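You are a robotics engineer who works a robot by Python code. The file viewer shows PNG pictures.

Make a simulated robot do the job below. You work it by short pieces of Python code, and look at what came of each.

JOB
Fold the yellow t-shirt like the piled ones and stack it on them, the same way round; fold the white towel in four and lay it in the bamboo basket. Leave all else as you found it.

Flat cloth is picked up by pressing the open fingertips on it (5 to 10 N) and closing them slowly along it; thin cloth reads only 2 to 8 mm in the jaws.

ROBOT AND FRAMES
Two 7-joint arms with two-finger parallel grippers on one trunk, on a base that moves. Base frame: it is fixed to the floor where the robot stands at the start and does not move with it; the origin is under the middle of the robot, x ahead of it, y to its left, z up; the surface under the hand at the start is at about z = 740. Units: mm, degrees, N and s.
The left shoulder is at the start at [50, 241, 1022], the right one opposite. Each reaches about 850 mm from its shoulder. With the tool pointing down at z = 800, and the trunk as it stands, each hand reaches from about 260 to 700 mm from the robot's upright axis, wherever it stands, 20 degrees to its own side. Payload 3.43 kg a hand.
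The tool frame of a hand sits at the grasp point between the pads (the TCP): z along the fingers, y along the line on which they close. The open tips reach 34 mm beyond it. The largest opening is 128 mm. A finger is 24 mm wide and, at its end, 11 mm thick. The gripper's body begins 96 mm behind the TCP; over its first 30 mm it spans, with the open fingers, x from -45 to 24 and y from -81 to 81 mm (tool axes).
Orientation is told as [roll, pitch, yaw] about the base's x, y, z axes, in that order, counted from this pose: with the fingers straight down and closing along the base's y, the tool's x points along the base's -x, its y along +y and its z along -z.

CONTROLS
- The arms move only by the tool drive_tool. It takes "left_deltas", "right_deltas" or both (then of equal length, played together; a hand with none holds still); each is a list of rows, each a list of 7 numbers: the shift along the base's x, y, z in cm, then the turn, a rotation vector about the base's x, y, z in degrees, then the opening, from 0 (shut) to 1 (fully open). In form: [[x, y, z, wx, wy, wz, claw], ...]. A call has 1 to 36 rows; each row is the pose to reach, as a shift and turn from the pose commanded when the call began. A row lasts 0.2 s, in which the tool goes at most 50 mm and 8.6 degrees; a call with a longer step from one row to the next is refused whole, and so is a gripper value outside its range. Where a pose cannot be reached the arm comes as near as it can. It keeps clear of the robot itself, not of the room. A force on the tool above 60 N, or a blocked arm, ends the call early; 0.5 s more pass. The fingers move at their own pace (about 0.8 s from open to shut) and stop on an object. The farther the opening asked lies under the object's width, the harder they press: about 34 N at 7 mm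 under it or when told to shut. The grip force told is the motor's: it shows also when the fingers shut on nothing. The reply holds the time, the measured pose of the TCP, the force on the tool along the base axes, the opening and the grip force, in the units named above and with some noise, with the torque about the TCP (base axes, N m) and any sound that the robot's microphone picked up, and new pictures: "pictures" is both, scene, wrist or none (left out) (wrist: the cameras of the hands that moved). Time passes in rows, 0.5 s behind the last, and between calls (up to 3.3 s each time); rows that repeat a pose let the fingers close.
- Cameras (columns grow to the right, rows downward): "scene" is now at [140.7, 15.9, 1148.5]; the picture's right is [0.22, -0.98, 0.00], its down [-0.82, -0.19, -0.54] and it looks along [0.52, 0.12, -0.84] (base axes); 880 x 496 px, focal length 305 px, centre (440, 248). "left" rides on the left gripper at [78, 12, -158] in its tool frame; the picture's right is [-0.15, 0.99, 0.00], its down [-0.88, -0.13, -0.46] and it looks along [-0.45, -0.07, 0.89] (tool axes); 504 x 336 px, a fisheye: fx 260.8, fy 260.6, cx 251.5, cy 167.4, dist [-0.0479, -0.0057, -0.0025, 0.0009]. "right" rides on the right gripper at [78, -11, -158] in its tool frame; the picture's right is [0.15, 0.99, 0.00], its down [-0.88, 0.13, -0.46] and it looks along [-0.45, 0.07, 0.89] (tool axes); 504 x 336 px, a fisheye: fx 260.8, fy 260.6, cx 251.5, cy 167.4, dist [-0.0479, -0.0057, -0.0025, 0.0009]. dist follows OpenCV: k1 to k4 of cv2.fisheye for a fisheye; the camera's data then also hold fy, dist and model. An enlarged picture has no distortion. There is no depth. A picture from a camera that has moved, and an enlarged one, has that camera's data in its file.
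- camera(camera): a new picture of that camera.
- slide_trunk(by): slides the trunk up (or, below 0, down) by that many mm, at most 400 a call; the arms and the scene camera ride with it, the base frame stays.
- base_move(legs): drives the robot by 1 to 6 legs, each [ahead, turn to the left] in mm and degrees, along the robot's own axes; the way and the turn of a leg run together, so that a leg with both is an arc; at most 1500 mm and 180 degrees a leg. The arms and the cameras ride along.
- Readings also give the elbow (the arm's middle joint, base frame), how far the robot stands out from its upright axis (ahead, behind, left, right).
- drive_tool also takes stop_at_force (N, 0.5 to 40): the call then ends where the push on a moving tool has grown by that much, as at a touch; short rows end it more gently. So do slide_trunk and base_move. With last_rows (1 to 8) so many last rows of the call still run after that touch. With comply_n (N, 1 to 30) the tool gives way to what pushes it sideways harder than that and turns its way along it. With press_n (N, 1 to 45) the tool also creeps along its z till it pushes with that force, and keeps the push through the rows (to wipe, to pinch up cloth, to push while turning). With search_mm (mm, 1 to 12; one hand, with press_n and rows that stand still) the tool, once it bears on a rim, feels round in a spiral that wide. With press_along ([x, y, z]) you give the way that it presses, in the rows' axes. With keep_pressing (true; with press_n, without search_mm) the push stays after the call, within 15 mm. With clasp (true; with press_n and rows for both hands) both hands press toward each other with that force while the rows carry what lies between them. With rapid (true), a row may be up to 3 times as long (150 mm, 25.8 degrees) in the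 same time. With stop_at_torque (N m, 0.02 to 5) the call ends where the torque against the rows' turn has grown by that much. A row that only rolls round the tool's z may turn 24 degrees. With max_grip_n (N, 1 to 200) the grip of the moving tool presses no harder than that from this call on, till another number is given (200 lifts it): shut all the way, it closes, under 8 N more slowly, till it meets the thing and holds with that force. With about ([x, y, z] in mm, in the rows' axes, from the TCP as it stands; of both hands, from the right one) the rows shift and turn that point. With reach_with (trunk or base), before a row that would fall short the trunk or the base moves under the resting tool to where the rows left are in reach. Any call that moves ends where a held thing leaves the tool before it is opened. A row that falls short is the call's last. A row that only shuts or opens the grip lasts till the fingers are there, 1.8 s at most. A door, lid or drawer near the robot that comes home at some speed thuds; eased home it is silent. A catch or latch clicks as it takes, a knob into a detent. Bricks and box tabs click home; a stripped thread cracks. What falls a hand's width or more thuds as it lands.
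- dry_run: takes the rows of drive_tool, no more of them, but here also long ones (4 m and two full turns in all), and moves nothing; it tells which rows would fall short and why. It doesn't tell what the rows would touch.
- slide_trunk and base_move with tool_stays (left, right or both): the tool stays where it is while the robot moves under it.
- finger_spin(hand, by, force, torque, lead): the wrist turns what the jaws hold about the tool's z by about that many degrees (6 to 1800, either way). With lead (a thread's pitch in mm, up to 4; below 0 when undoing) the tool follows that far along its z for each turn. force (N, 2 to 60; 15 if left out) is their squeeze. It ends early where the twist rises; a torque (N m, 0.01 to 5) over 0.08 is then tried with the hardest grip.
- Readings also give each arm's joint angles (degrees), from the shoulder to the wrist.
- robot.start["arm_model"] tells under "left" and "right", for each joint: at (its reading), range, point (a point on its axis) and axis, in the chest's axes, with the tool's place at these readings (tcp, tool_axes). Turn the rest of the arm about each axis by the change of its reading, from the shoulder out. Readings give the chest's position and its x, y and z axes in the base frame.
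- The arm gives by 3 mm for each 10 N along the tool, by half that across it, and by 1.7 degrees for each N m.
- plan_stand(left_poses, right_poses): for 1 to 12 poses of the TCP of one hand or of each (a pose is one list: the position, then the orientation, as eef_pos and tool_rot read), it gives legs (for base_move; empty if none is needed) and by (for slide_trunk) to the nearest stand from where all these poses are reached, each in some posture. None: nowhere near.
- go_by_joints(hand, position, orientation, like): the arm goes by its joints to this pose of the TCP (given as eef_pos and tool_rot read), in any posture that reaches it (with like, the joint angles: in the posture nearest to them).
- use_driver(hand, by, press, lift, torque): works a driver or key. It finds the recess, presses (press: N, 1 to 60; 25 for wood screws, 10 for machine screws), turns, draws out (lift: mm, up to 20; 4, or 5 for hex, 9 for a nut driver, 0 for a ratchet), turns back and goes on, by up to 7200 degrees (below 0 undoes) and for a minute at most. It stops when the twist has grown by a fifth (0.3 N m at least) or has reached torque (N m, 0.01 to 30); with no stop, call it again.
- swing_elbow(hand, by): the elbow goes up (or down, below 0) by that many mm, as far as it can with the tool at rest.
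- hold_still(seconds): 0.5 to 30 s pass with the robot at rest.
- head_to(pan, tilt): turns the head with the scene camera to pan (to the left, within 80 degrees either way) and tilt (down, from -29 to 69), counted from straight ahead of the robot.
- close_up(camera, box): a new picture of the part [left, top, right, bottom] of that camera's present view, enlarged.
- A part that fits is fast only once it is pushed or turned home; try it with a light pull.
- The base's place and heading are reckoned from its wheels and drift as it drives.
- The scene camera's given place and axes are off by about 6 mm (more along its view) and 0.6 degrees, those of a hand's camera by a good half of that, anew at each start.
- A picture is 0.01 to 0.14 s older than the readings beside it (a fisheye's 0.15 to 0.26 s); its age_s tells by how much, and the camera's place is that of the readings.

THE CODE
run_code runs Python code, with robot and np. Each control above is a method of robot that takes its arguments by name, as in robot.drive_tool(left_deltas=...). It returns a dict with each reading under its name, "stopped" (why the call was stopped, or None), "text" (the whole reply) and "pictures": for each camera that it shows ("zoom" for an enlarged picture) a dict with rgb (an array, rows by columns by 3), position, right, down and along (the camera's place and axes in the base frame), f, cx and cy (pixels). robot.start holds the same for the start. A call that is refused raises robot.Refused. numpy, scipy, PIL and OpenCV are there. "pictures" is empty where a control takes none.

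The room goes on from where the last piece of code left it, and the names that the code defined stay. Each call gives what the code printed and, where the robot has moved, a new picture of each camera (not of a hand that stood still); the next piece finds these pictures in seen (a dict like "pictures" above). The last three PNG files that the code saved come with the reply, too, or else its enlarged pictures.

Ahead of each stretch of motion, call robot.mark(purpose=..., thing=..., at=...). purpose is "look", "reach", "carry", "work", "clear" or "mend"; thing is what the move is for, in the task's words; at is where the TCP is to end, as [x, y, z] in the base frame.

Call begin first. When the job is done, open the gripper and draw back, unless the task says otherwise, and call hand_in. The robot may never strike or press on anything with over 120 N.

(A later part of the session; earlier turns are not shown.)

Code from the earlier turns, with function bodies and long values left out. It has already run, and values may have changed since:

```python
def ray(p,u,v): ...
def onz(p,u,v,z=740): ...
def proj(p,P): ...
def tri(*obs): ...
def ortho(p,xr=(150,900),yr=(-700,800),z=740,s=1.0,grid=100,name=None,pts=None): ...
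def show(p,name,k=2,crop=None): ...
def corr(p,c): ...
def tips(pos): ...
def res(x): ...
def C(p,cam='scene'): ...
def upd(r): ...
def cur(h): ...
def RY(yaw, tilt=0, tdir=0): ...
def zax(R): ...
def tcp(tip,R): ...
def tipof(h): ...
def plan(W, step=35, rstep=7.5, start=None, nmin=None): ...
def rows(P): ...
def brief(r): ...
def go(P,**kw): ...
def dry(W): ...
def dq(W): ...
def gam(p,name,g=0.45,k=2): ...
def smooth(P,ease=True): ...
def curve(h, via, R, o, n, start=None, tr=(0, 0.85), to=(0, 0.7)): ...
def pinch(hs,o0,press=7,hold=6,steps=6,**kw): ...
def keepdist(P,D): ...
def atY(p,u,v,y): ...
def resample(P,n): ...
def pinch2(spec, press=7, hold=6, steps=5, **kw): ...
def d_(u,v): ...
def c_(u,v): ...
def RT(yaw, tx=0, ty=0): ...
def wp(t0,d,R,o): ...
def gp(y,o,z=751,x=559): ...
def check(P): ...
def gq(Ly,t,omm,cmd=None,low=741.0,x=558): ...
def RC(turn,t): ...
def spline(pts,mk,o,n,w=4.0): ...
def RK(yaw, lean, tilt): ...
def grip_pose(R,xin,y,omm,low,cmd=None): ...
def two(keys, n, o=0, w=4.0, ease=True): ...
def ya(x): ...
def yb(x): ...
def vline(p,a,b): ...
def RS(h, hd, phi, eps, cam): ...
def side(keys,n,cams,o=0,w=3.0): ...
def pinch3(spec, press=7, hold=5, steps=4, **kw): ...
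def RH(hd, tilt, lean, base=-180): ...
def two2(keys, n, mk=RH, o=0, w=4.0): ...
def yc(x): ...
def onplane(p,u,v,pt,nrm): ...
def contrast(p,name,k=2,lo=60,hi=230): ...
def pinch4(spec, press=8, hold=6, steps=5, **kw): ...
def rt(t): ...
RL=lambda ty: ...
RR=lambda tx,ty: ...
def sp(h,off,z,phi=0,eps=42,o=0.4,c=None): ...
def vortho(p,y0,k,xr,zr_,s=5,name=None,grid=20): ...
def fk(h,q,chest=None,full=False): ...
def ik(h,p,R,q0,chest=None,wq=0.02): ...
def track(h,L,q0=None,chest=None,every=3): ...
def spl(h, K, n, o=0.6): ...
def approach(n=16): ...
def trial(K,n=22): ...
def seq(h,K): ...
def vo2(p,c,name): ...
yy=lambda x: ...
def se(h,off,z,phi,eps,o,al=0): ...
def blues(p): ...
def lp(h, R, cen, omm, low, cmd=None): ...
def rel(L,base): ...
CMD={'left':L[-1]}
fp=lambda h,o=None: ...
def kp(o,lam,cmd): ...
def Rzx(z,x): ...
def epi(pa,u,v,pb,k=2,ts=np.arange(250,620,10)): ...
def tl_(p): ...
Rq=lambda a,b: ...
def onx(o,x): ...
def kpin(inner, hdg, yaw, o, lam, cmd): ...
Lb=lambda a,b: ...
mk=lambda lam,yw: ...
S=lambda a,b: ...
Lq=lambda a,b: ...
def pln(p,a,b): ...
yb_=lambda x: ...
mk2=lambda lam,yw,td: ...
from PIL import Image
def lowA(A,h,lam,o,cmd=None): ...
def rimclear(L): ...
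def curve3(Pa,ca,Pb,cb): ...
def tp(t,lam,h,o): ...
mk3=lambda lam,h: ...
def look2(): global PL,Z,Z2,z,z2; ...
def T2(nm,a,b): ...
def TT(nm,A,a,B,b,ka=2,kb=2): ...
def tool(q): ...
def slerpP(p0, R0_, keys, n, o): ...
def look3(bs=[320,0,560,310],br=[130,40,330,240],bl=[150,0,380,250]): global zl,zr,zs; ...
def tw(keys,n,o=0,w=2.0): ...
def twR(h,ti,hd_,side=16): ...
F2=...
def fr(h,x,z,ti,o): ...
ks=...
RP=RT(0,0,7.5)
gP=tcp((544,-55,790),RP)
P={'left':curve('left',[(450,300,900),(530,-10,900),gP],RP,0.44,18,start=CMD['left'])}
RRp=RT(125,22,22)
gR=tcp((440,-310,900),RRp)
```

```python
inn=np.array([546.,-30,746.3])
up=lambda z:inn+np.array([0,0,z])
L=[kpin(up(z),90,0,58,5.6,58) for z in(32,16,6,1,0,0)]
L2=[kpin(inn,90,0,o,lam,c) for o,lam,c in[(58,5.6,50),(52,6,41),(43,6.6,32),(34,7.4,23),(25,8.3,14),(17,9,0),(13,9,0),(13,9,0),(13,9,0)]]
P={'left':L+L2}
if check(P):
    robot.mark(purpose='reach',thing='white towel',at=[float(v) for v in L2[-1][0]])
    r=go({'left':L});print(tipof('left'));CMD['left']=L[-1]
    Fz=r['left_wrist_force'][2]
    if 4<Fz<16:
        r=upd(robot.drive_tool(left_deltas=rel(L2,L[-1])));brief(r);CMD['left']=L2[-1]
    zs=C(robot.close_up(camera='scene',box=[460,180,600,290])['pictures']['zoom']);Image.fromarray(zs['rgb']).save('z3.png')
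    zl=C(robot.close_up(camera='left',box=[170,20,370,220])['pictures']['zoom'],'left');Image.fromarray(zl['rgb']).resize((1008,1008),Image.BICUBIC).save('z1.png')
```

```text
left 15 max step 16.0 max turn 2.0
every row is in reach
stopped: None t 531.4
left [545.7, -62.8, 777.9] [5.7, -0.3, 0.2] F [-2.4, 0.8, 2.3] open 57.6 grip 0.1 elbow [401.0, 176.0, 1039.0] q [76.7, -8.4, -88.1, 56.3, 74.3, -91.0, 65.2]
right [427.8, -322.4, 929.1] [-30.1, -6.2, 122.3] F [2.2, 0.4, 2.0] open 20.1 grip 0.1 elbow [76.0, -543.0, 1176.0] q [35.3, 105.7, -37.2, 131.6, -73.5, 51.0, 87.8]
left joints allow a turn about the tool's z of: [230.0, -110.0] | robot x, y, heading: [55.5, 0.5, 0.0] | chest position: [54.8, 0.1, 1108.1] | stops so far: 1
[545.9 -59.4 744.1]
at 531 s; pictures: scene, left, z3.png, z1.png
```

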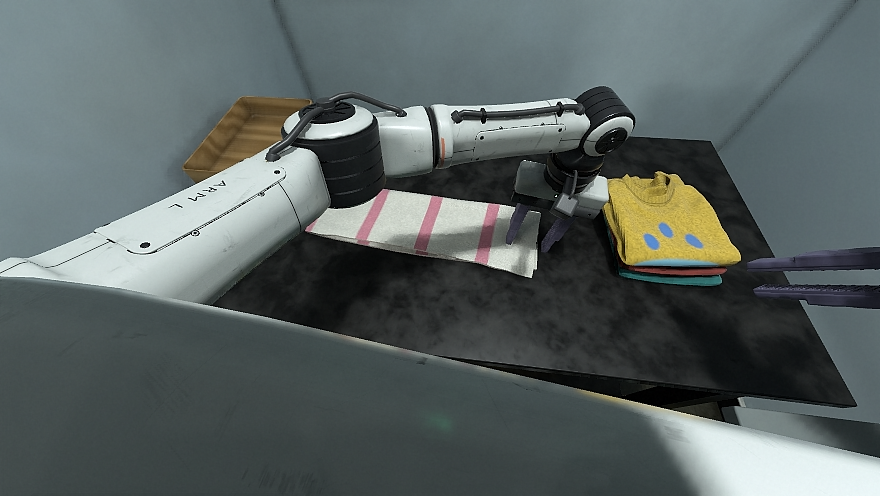

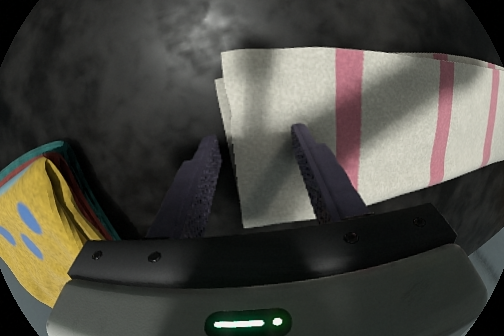

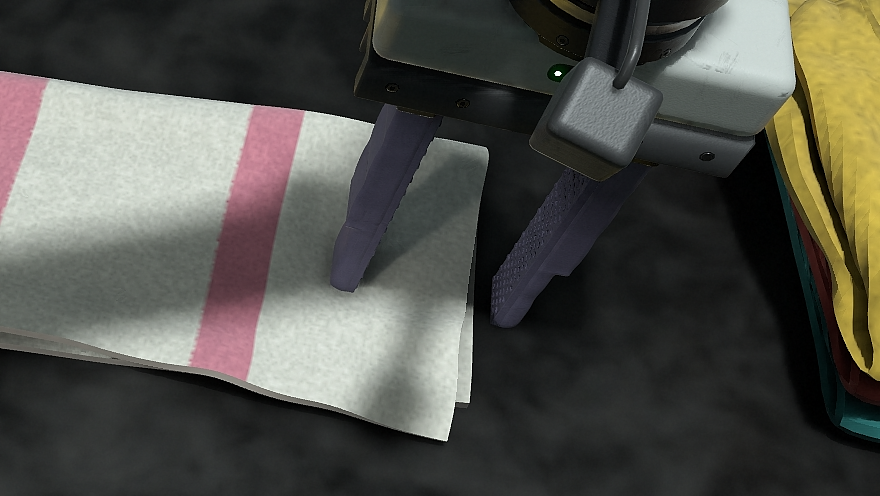

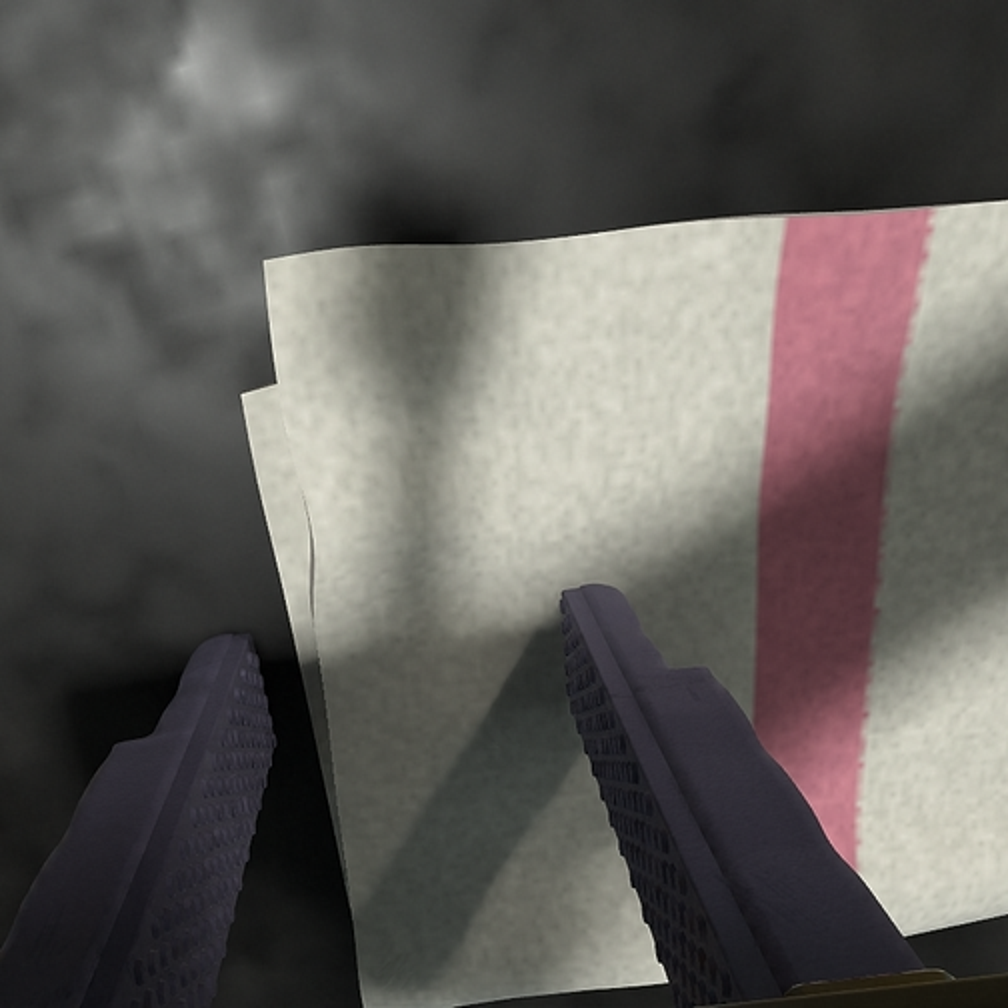

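```python
inn2=inn+np.array([0,0,-1.1])
L2=[kpin(inn2,90,0,o,lam,c) for o,lam,c in[(58,5.6,58),(58,5.6,50),(52,6,41),(43,6.6,32),(34,7.4,23),(25,8.3,14),(17,9,0),(13,9,0),(13,9,0),(13,9,0)]]
r=upd(robot.drive_tool(left_deltas=rel(L2,CMD['left'])));brief(r);CMD['left']=L2[-1];print(tipof('left'))
zs=C(robot.close_up(camera='scene',box=[460,180,600,290])['pictures']['zoom']);Image.fromarray(zs['rgb']).save('z3.png')
zl=C(robot.close_up(camera='left',box=[170,20,370,220])['pictures']['zoom'],'left');Image.fromarray(zl['rgb']).resize((1008,1008),Image.BICUBIC).save('z1.png')
```

```text
stopped: None t 534.3
left [546.0, -43.6, 782.8] [8.9, -0.2, 0.2] F [-4.0, 2.7, 13.3] open 9.1 grip 34.5 elbow [404.0, 183.0, 1046.0] q [78.4, -7.2, -90.3, 57.8, 75.8, -93.0, 65.7]
right [427.3, -322.1, 929.3] [-30.2, -6.2, 122.3] F [2.5, 0.2, 1.8] open 20.1 grip 0.1 elbow [76.0, -543.0, 1175.0] q [35.3, 105.7, -37.1, 131.5, -73.4, 51.1, 87.8]
left joints allow a turn about the tool's z of: [230.0, -110.0] | robot x, y, heading: [55.5, 0.5, 0.0] | chest position: [54.2, 0.2, 1107.1] | stops so far: 1
[546.1 -38.3 749.2]
at 535 s; pictures: scene, left, z3.png, z1.png
```

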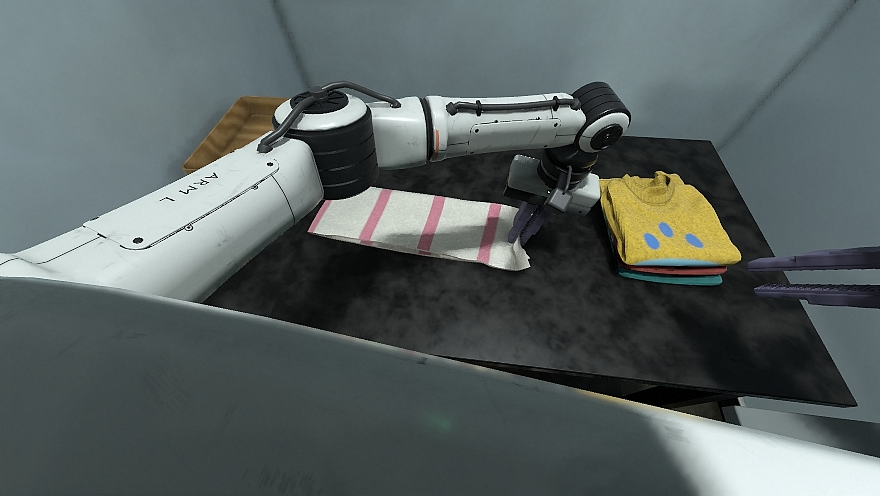

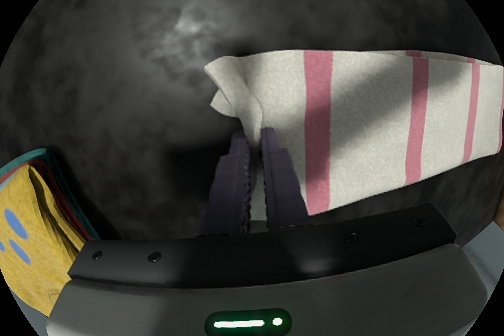

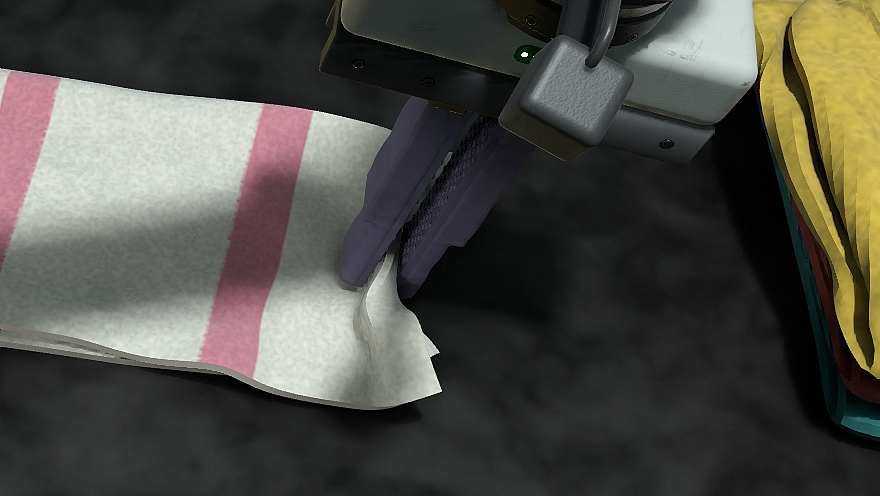

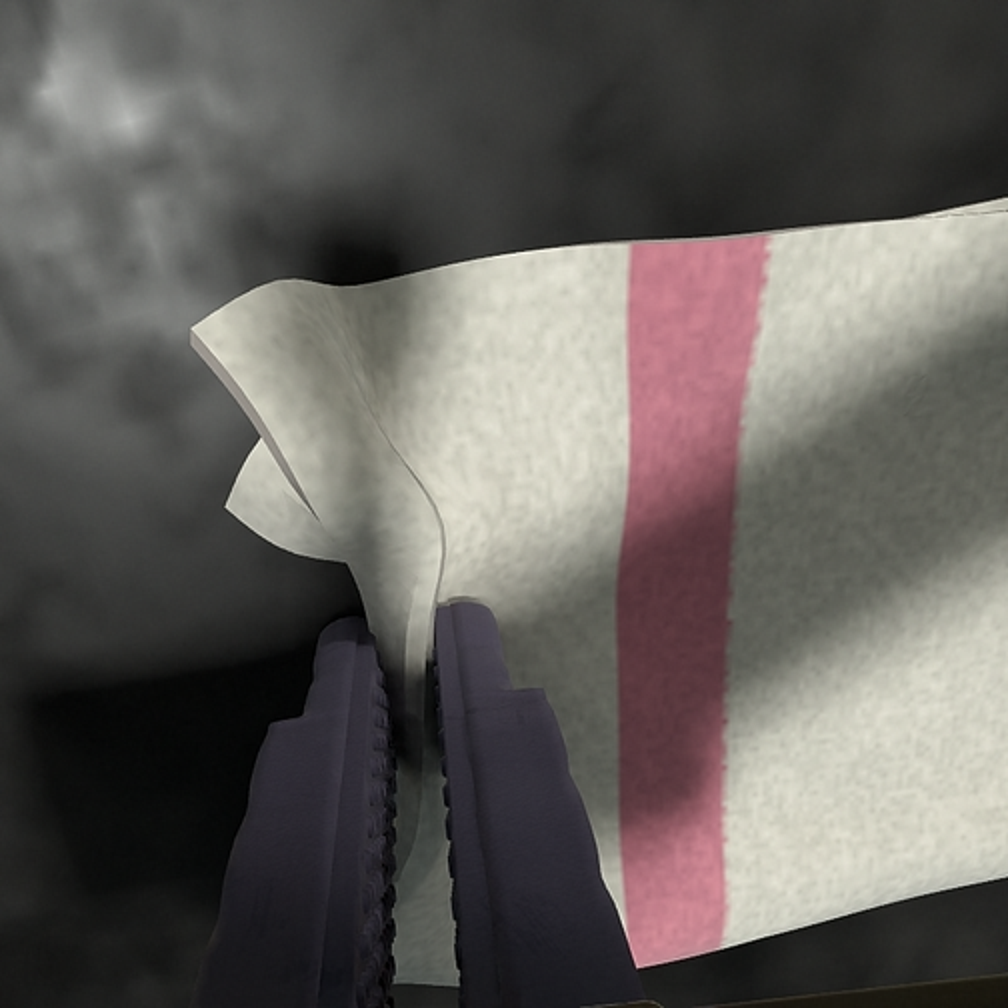

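```python
t0=CMD['left'][0]+34*zax(CMD['left'][1])
K=[(t0[0],t0[1],t0[2],9,0),(546,-23,790,12,0),(546,22,843,12,0),(546.5,84,884,4,0),(547,153,899,-8,0),(547.5,224,881,-20,0),(548,283,838,-31,0),(548,314,797,-37,0)]
L=spline(K,lambda ty,yw:RT(yw,0,ty),0,22,w=1.0)
P={'left':L}
if check(P):
    robot.mark(purpose='work',thing='white towel',at=[548.,349.,800.])
    r=upd(robot.drive_tool(left_deltas=rel(L,CMD['left'])));brief(r);CMD['left']=L[-1]
    zs=C(robot.close_up(camera='scene',box=[270,120,470,290])['pictures']['zoom']);Image.fromarray(zs['rgb']).save('z3.png')
    pl=C(robot.camera(camera='left')['pictures']['left'],'left');show(pl,'l.png',2)
    ortho(zs,xr=(420,700),yr=(100,430),z=752,s=3,grid=50,name='o.png')
```

```text
left 22 max step 28.5 max turn 4.6
every row is in reach
stopped: None t 540.7
left [547.9, 334.0, 824.3] [-36.9, 0.1, 0.3] F [-2.1, 3.7, 2.9] open 8.0 grip 29.8 elbow [250.0, 508.0, 1038.0] q [61.7, 62.4, -65.1, 74.6, 114.7, -80.9, 5.8]
right [427.8, -322.4, 928.5] [-30.1, -6.2, 122.3] F [2.2, 0.5, 1.6] open 20.1 grip 0.1 elbow [76.0, -543.0, 1174.0] q [35.4, 105.7, -37.0, 131.5, -73.3, 51.2, 87.7]
left joints allow a turn about the tool's z of: [180.0, -170.0] | robot x, y, heading: [55.5, 0.5, 0.0] | chest position: [55.0, -0.0, 1106.0] | stops so far: 1
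at 541 s; pictures: scene, left, z3.png, l.png, o.png
```

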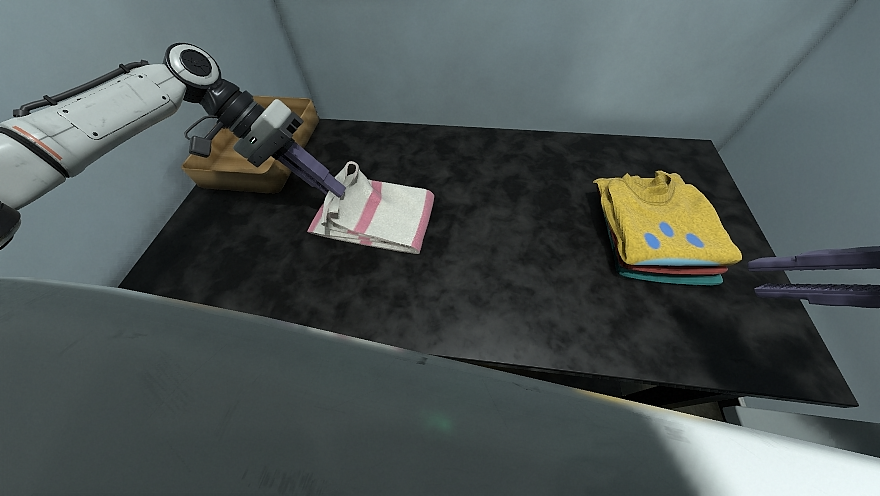

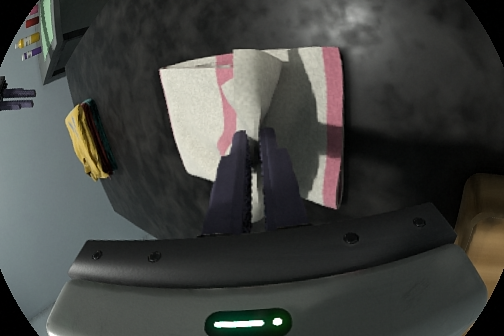

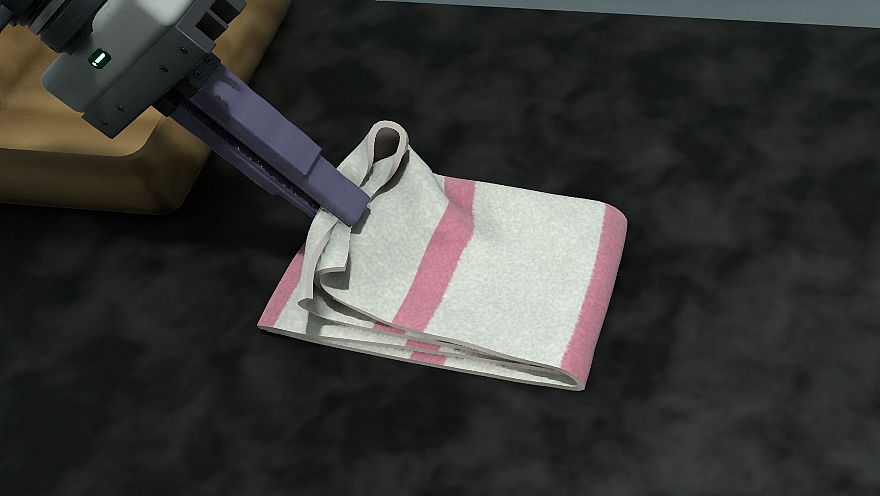

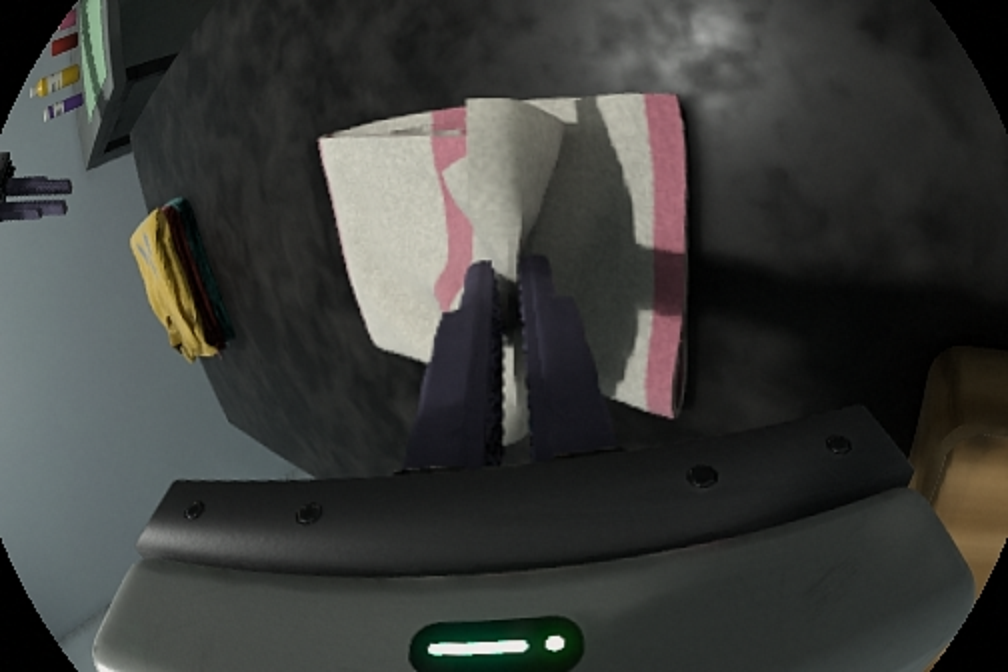

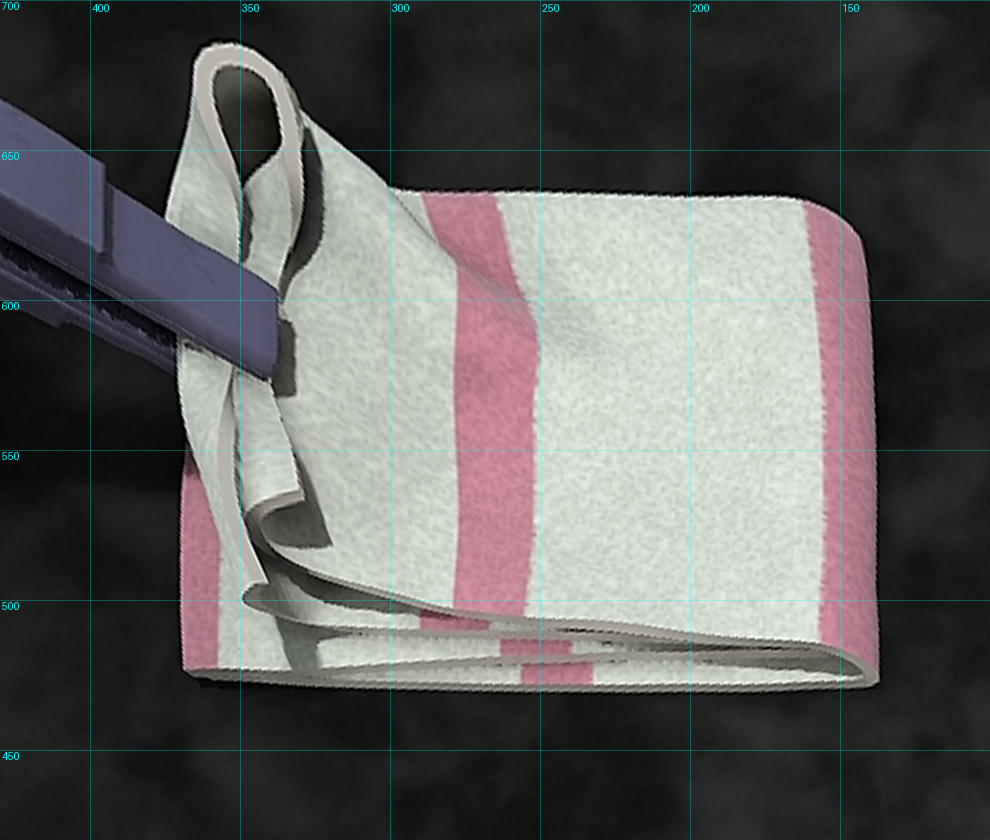

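```python
ks=[(318,784,-38,0),(323,774,-39,0),(324,773,-39,0.14),(327,774,-38,0.26),(336,774,-37,0.30),(351,773,-35,0.30),(369,772,-33,0.30),(387,773,-30,0.30),(400,782,-26,0.34),(400,802,-21,0.42),(384,820,-16,0.52)]
L=[(tcp((546.5,y,z),RT(0,0,ty)),RT(0,0,ty),o) for y,z,ty,o in ks]
if check({'left':L}):
    robot.mark(purpose='work',thing='white towel',at=[float(v) for v in L[-1][0]])
    r=upd(robot.drive_tool(left_deltas=rel(L,CMD['left'])));brief(r);CMD['left']=L[-1]
    zs=C(robot.close_up(camera='scene',box=[270,120,470,290])['pictures']['zoom']);Image.fromarray(zs['rgb']).resize((1760,992),Image.BICUBIC).save('z3.png')
    pl=C(robot.camera(camera='left')['pictures']['left'],'left')
    ortho(zs,xr=(420,700),yr=(100,430),z=755,s=3,grid=50,name='o.png')
    ortho(pl,xr=(420,700),yr=(100,430),z=755,s=3,grid=50,name='ol.png')
```

```text
left 11 max step 26.7 max turn 5.0
every row is in reach
stopped: None t 543.5
left [546.0, 392.8, 852.1] [-15.9, -0.2, 0.4] F [-0.4, 1.3, 1.4] open 66.1 grip 0.1 elbow [250.0, 513.0, 1066.0] q [71.4, 64.5, -68.7, 80.7, 96.8, -88.7, 15.1]
right [427.8, -322.1, 928.5] [-30.1, -6.2, 122.3] F [2.4, 0.7, 2.0] open 20.1 grip 0.1 elbow [77.0, -543.0, 1175.0] q [35.3, 105.7, -37.2, 131.6, -73.5, 51.0, 87.8]
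left joints allow a turn about the tool's z of: [180.0, -150.0] | robot x, y, heading: [55.5, 0.5, 0.0] | chest position: [55.0, 0.3, 1107.3] | stops so far: 1
at 543 s; pictures: scene, left, z3.png, o.png, ol.png
```

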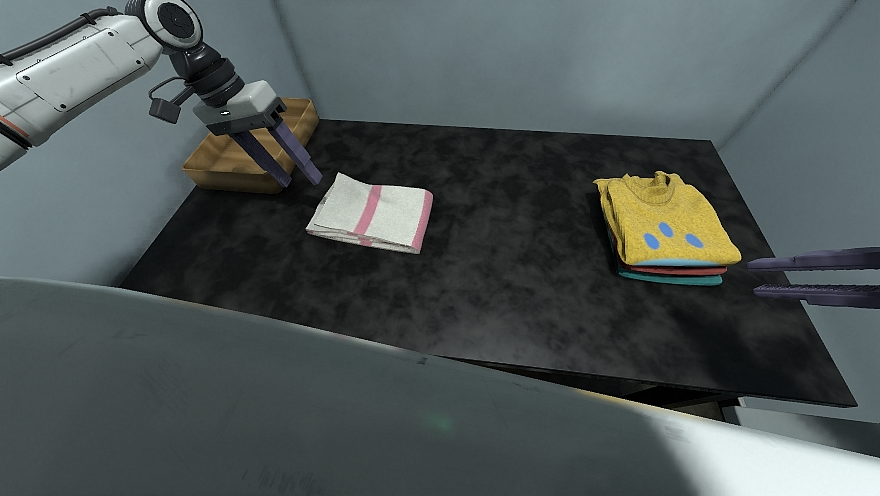

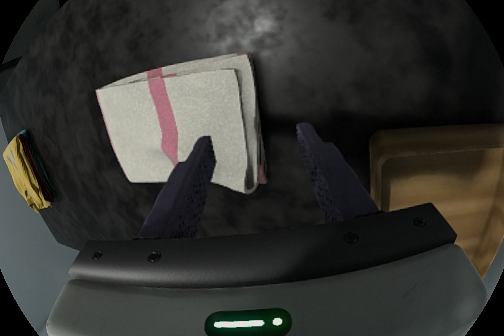

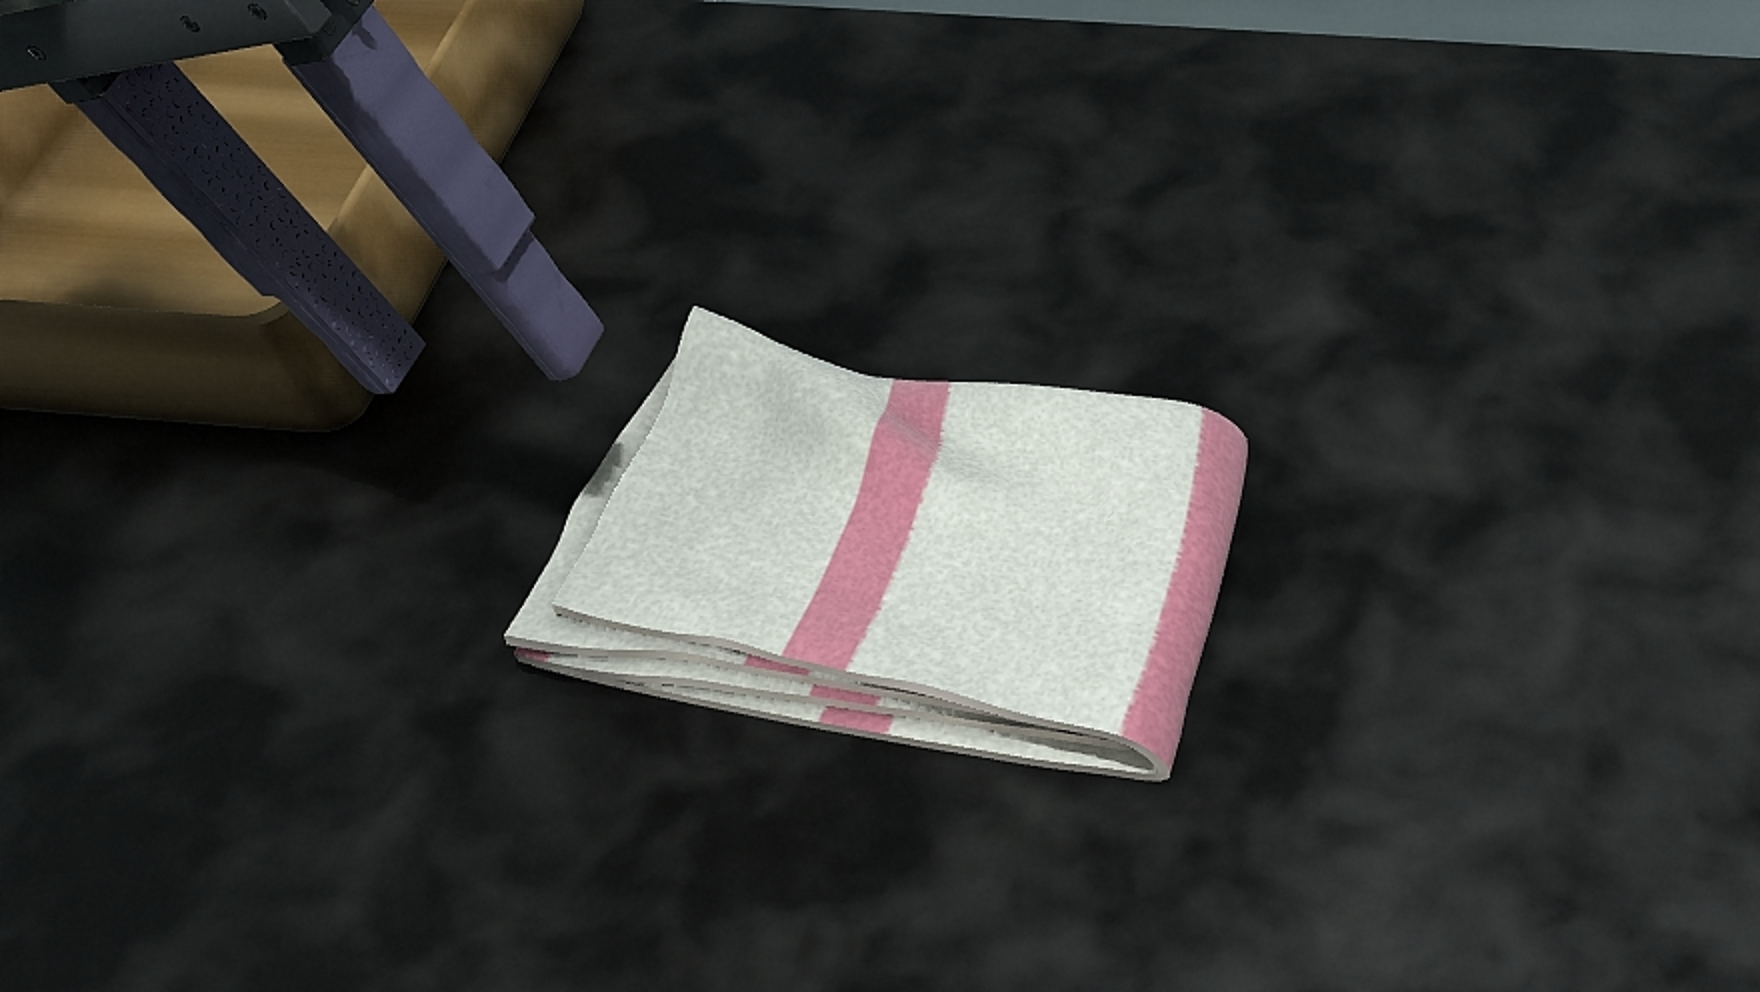

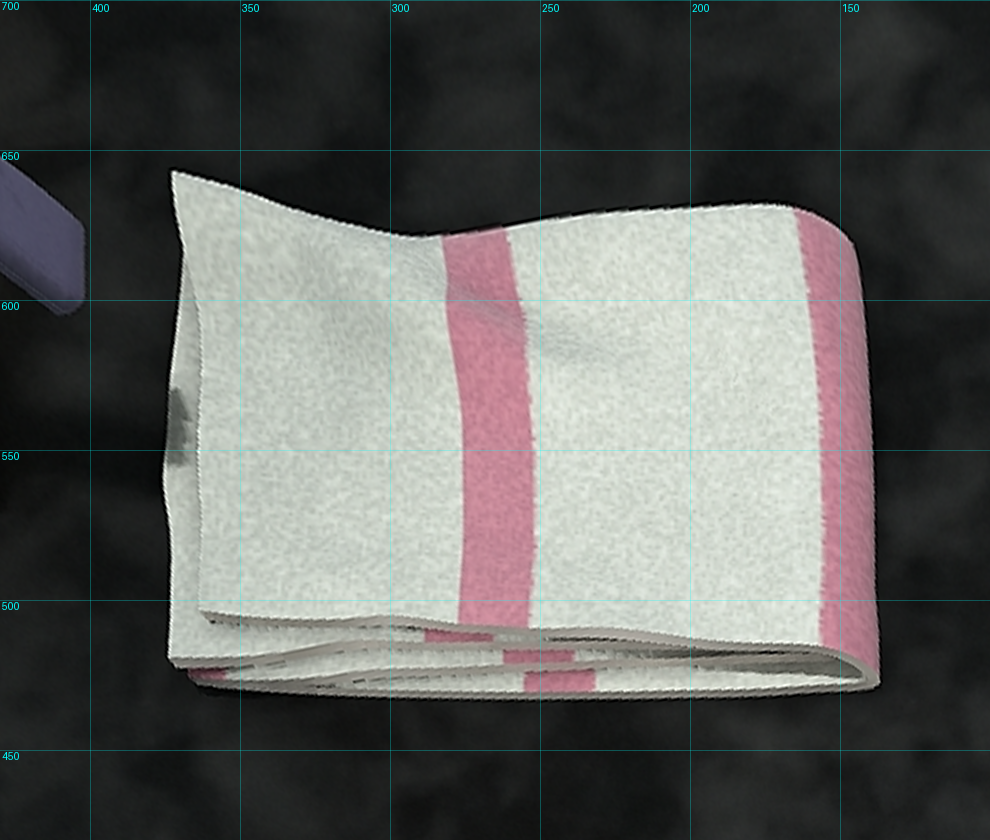

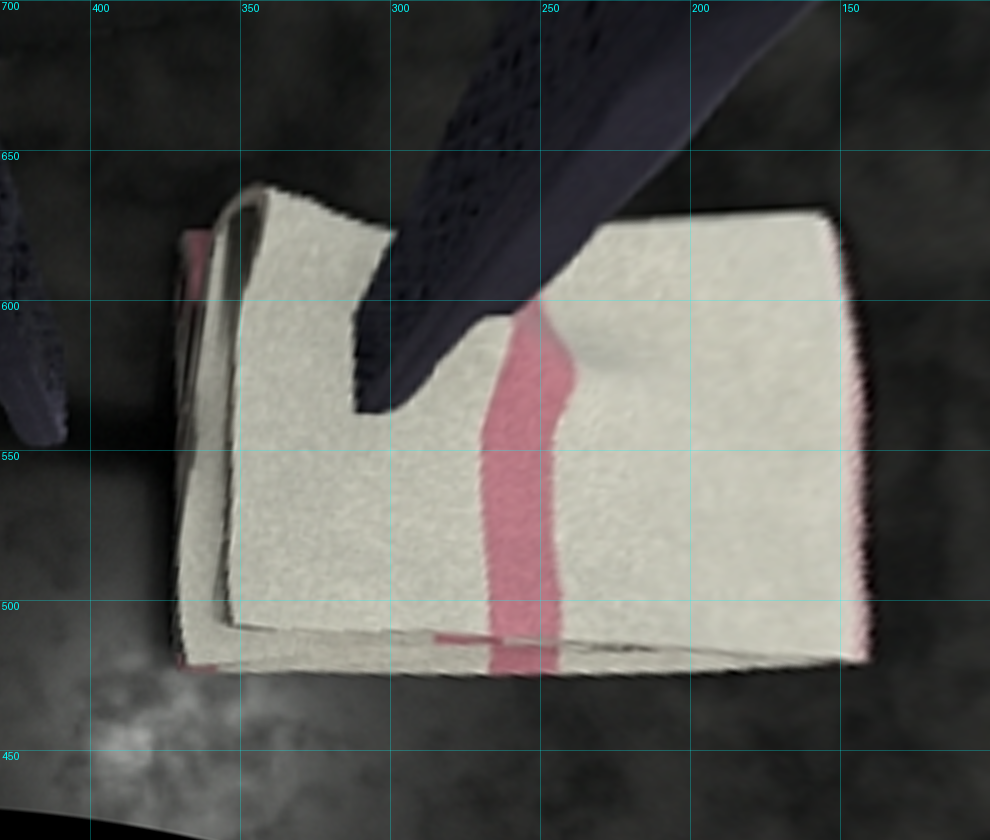

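```python
inn=np.array([548.,201,751.3]);HD=92.5;YW=2.5
up=lambda z:inn+np.array([0,0,z])
g=kpin(up(34),HD,YW,68,9.3,68)
L=curve('left',[(547,300,880),(549,165,880),g[0]],g[1],g[2],11,start=CMD['left'])
L+=[kpin(up(z),HD,YW,68,9.3,68) for z in(20,9,3,0,0)]
if check({'left':L}):
    robot.mark(purpose='reach',thing='white towel',at=[float(v) for v in L[-1][0]])
    r=upd(robot.drive_tool(left_deltas=rel(L,CMD['left'])));brief(r);CMD['left']=L[-1];print(tipof('left'),fp('left'))
    zs=C(robot.close_up(camera='scene',box=[330,160,470,280])['pictures']['zoom']);Image.fromarray(zs['rgb']).save('z3.png')
    zl=C(robot.close_up(camera='left',box=[150,20,370,240])['pictures']['zoom'],'left');Image.fromarray(zl['rgb']).resize((1008,1008),Image.BICUBIC).save('z1.png')
```

```text
left 16 max step 28.8 max turn 2.7
every row is in reach
stopped: None t 546.8
left [549.6, 160.9, 781.1] [9.4, -0.1, 2.6] F [-3.9, 0.6, 3.7] open 69.2 grip 0.4 elbow [379.0, 368.0, 1033.0] q [74.4, 27.7, -84.7, 86.6, 71.7, -95.4, 61.1]
right [427.6, -322.4, 928.5] [-30.1, -6.2, 122.3] F [2.4, 0.5, 2.0] open 20.1 grip 0.0 elbow [77.0, -543.0, 1176.0] q [35.2, 105.7, -37.3, 131.6, -73.6, 50.9, 87.8]
left joints allow a turn about the tool's z of: [230.0, -120.0] | robot x, y, heading: [55.5, 0.5, 0.0] | chest position: [54.7, -0.0, 1108.0] | stops so far: 1
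[549.4 166.5 747.6] [array([547.8, 200.5, 753.2]), array([551. , 132.4, 741.9])]
at 547 s; pictures: scene, left, z3.png, z1.png
```

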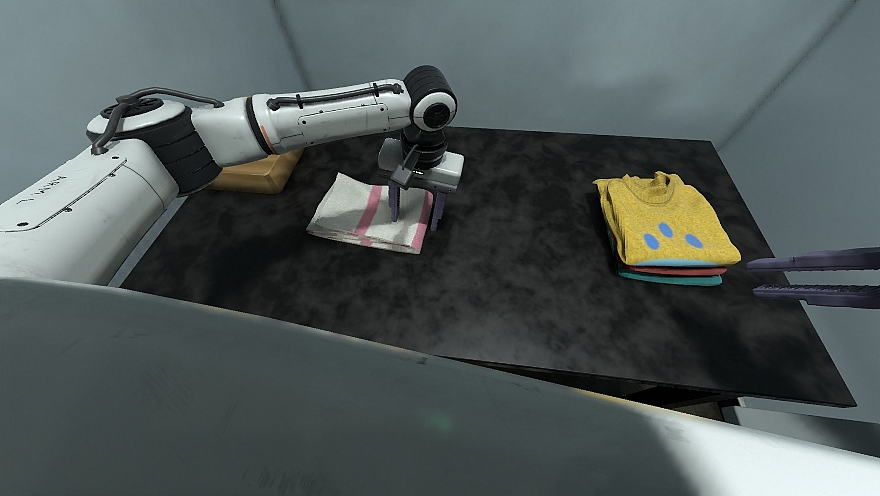

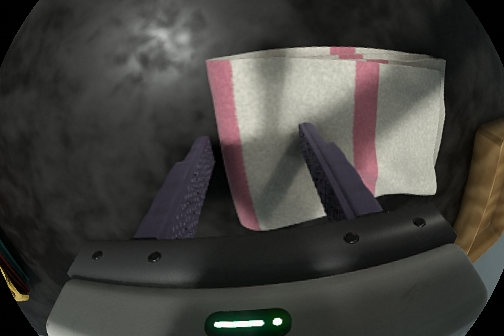

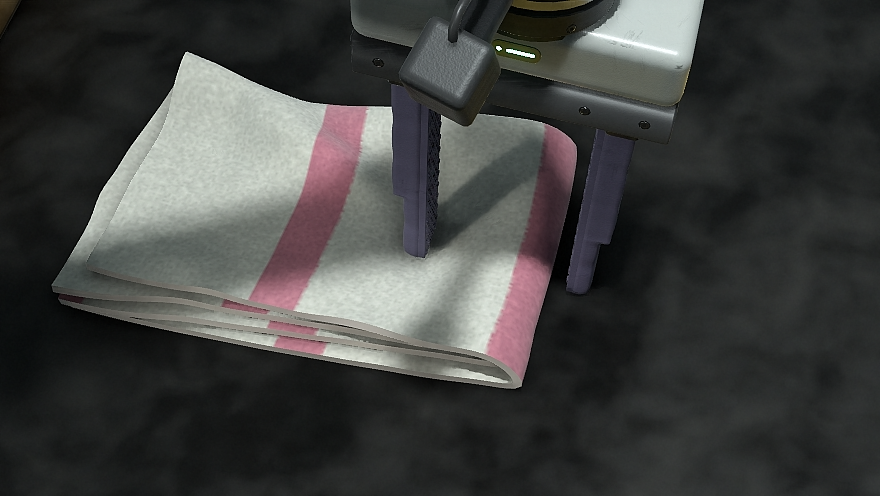

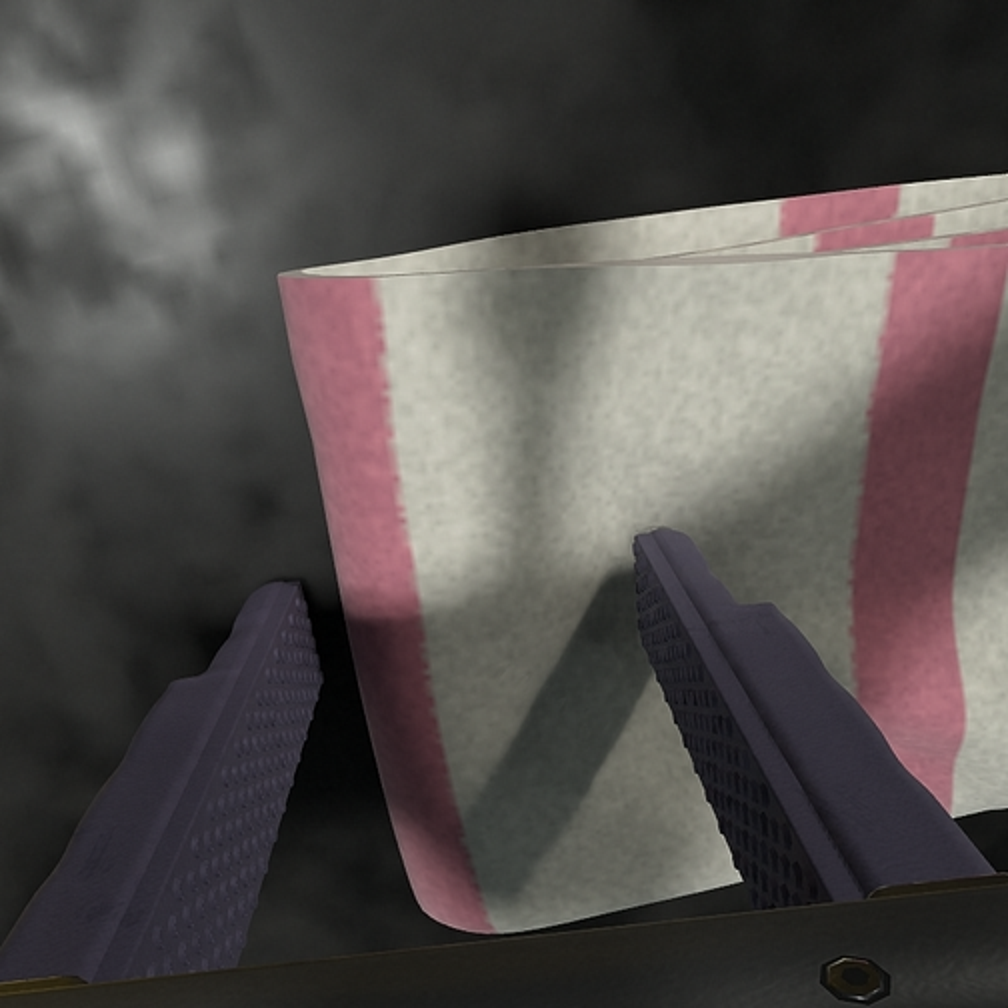

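```python
inn2=inn+np.array([0,0,-1.3])
L2=[kpin(inn2,HD,YW,o,lam,c) for o,lam,c in[(68,8.5,68),(68,8.5,60),(62,9.2,51),(53,10.6,42),(44,12.4,33),(36,14.4,24),(29,16,12),(24,17,0),(22,17.3,0),(22,17.3,0),(22,17.3,0)]]
r=upd(robot.drive_tool(left_deltas=rel(L2,CMD['left'])));brief(r);CMD['left']=L2[-1];print(tipof('left'),fp('left'))
zs=C(robot.close_up(camera='scene',box=[330,160,470,280])['pictures']['zoom']);Image.fromarray(zs['rgb']).resize((1760,992),Image.BICUBIC).save('z3.png')
zl=C(robot.close_up(camera='left',box=[150,20,370,240])['pictures']['zoom'],'left');Image.fromarray(zl['rgb']).resize((1008,1008),Image.BICUBIC).save('z1.png')
```

```text
stopped: None t 549.9
left [549.3, 177.6, 782.6] [16.9, -0.2, 2.6] F [-2.3, -3.3, 7.6] open 14.6 grip 34.0 elbow [384.0, 357.0, 1037.0] q [75.6, 25.6, -87.4, 85.0, 69.3, -100.1, 61.9]
right [427.4, -322.6, 928.6] [-30.2, -6.2, 122.3] F [2.2, 0.6, 1.7] open 20.1 grip 0.0 elbow [77.0, -543.0, 1176.0] q [35.2, 105.7, -37.3, 131.6, -73.6, 50.9, 87.8]
left joints allow a turn about the tool's z of: [230.0, -120.0] | robot x, y, heading: [55.5, 0.5, 0.0] | chest position: [54.4, -0.3, 1108.0] | stops so far: 1
[549.  187.5 750.1] [array([548.6, 194.5, 752.2]), array([549.3, 180.5, 747.9])]
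at 550 s; pictures: scene, left, z3.png, z1.png
```

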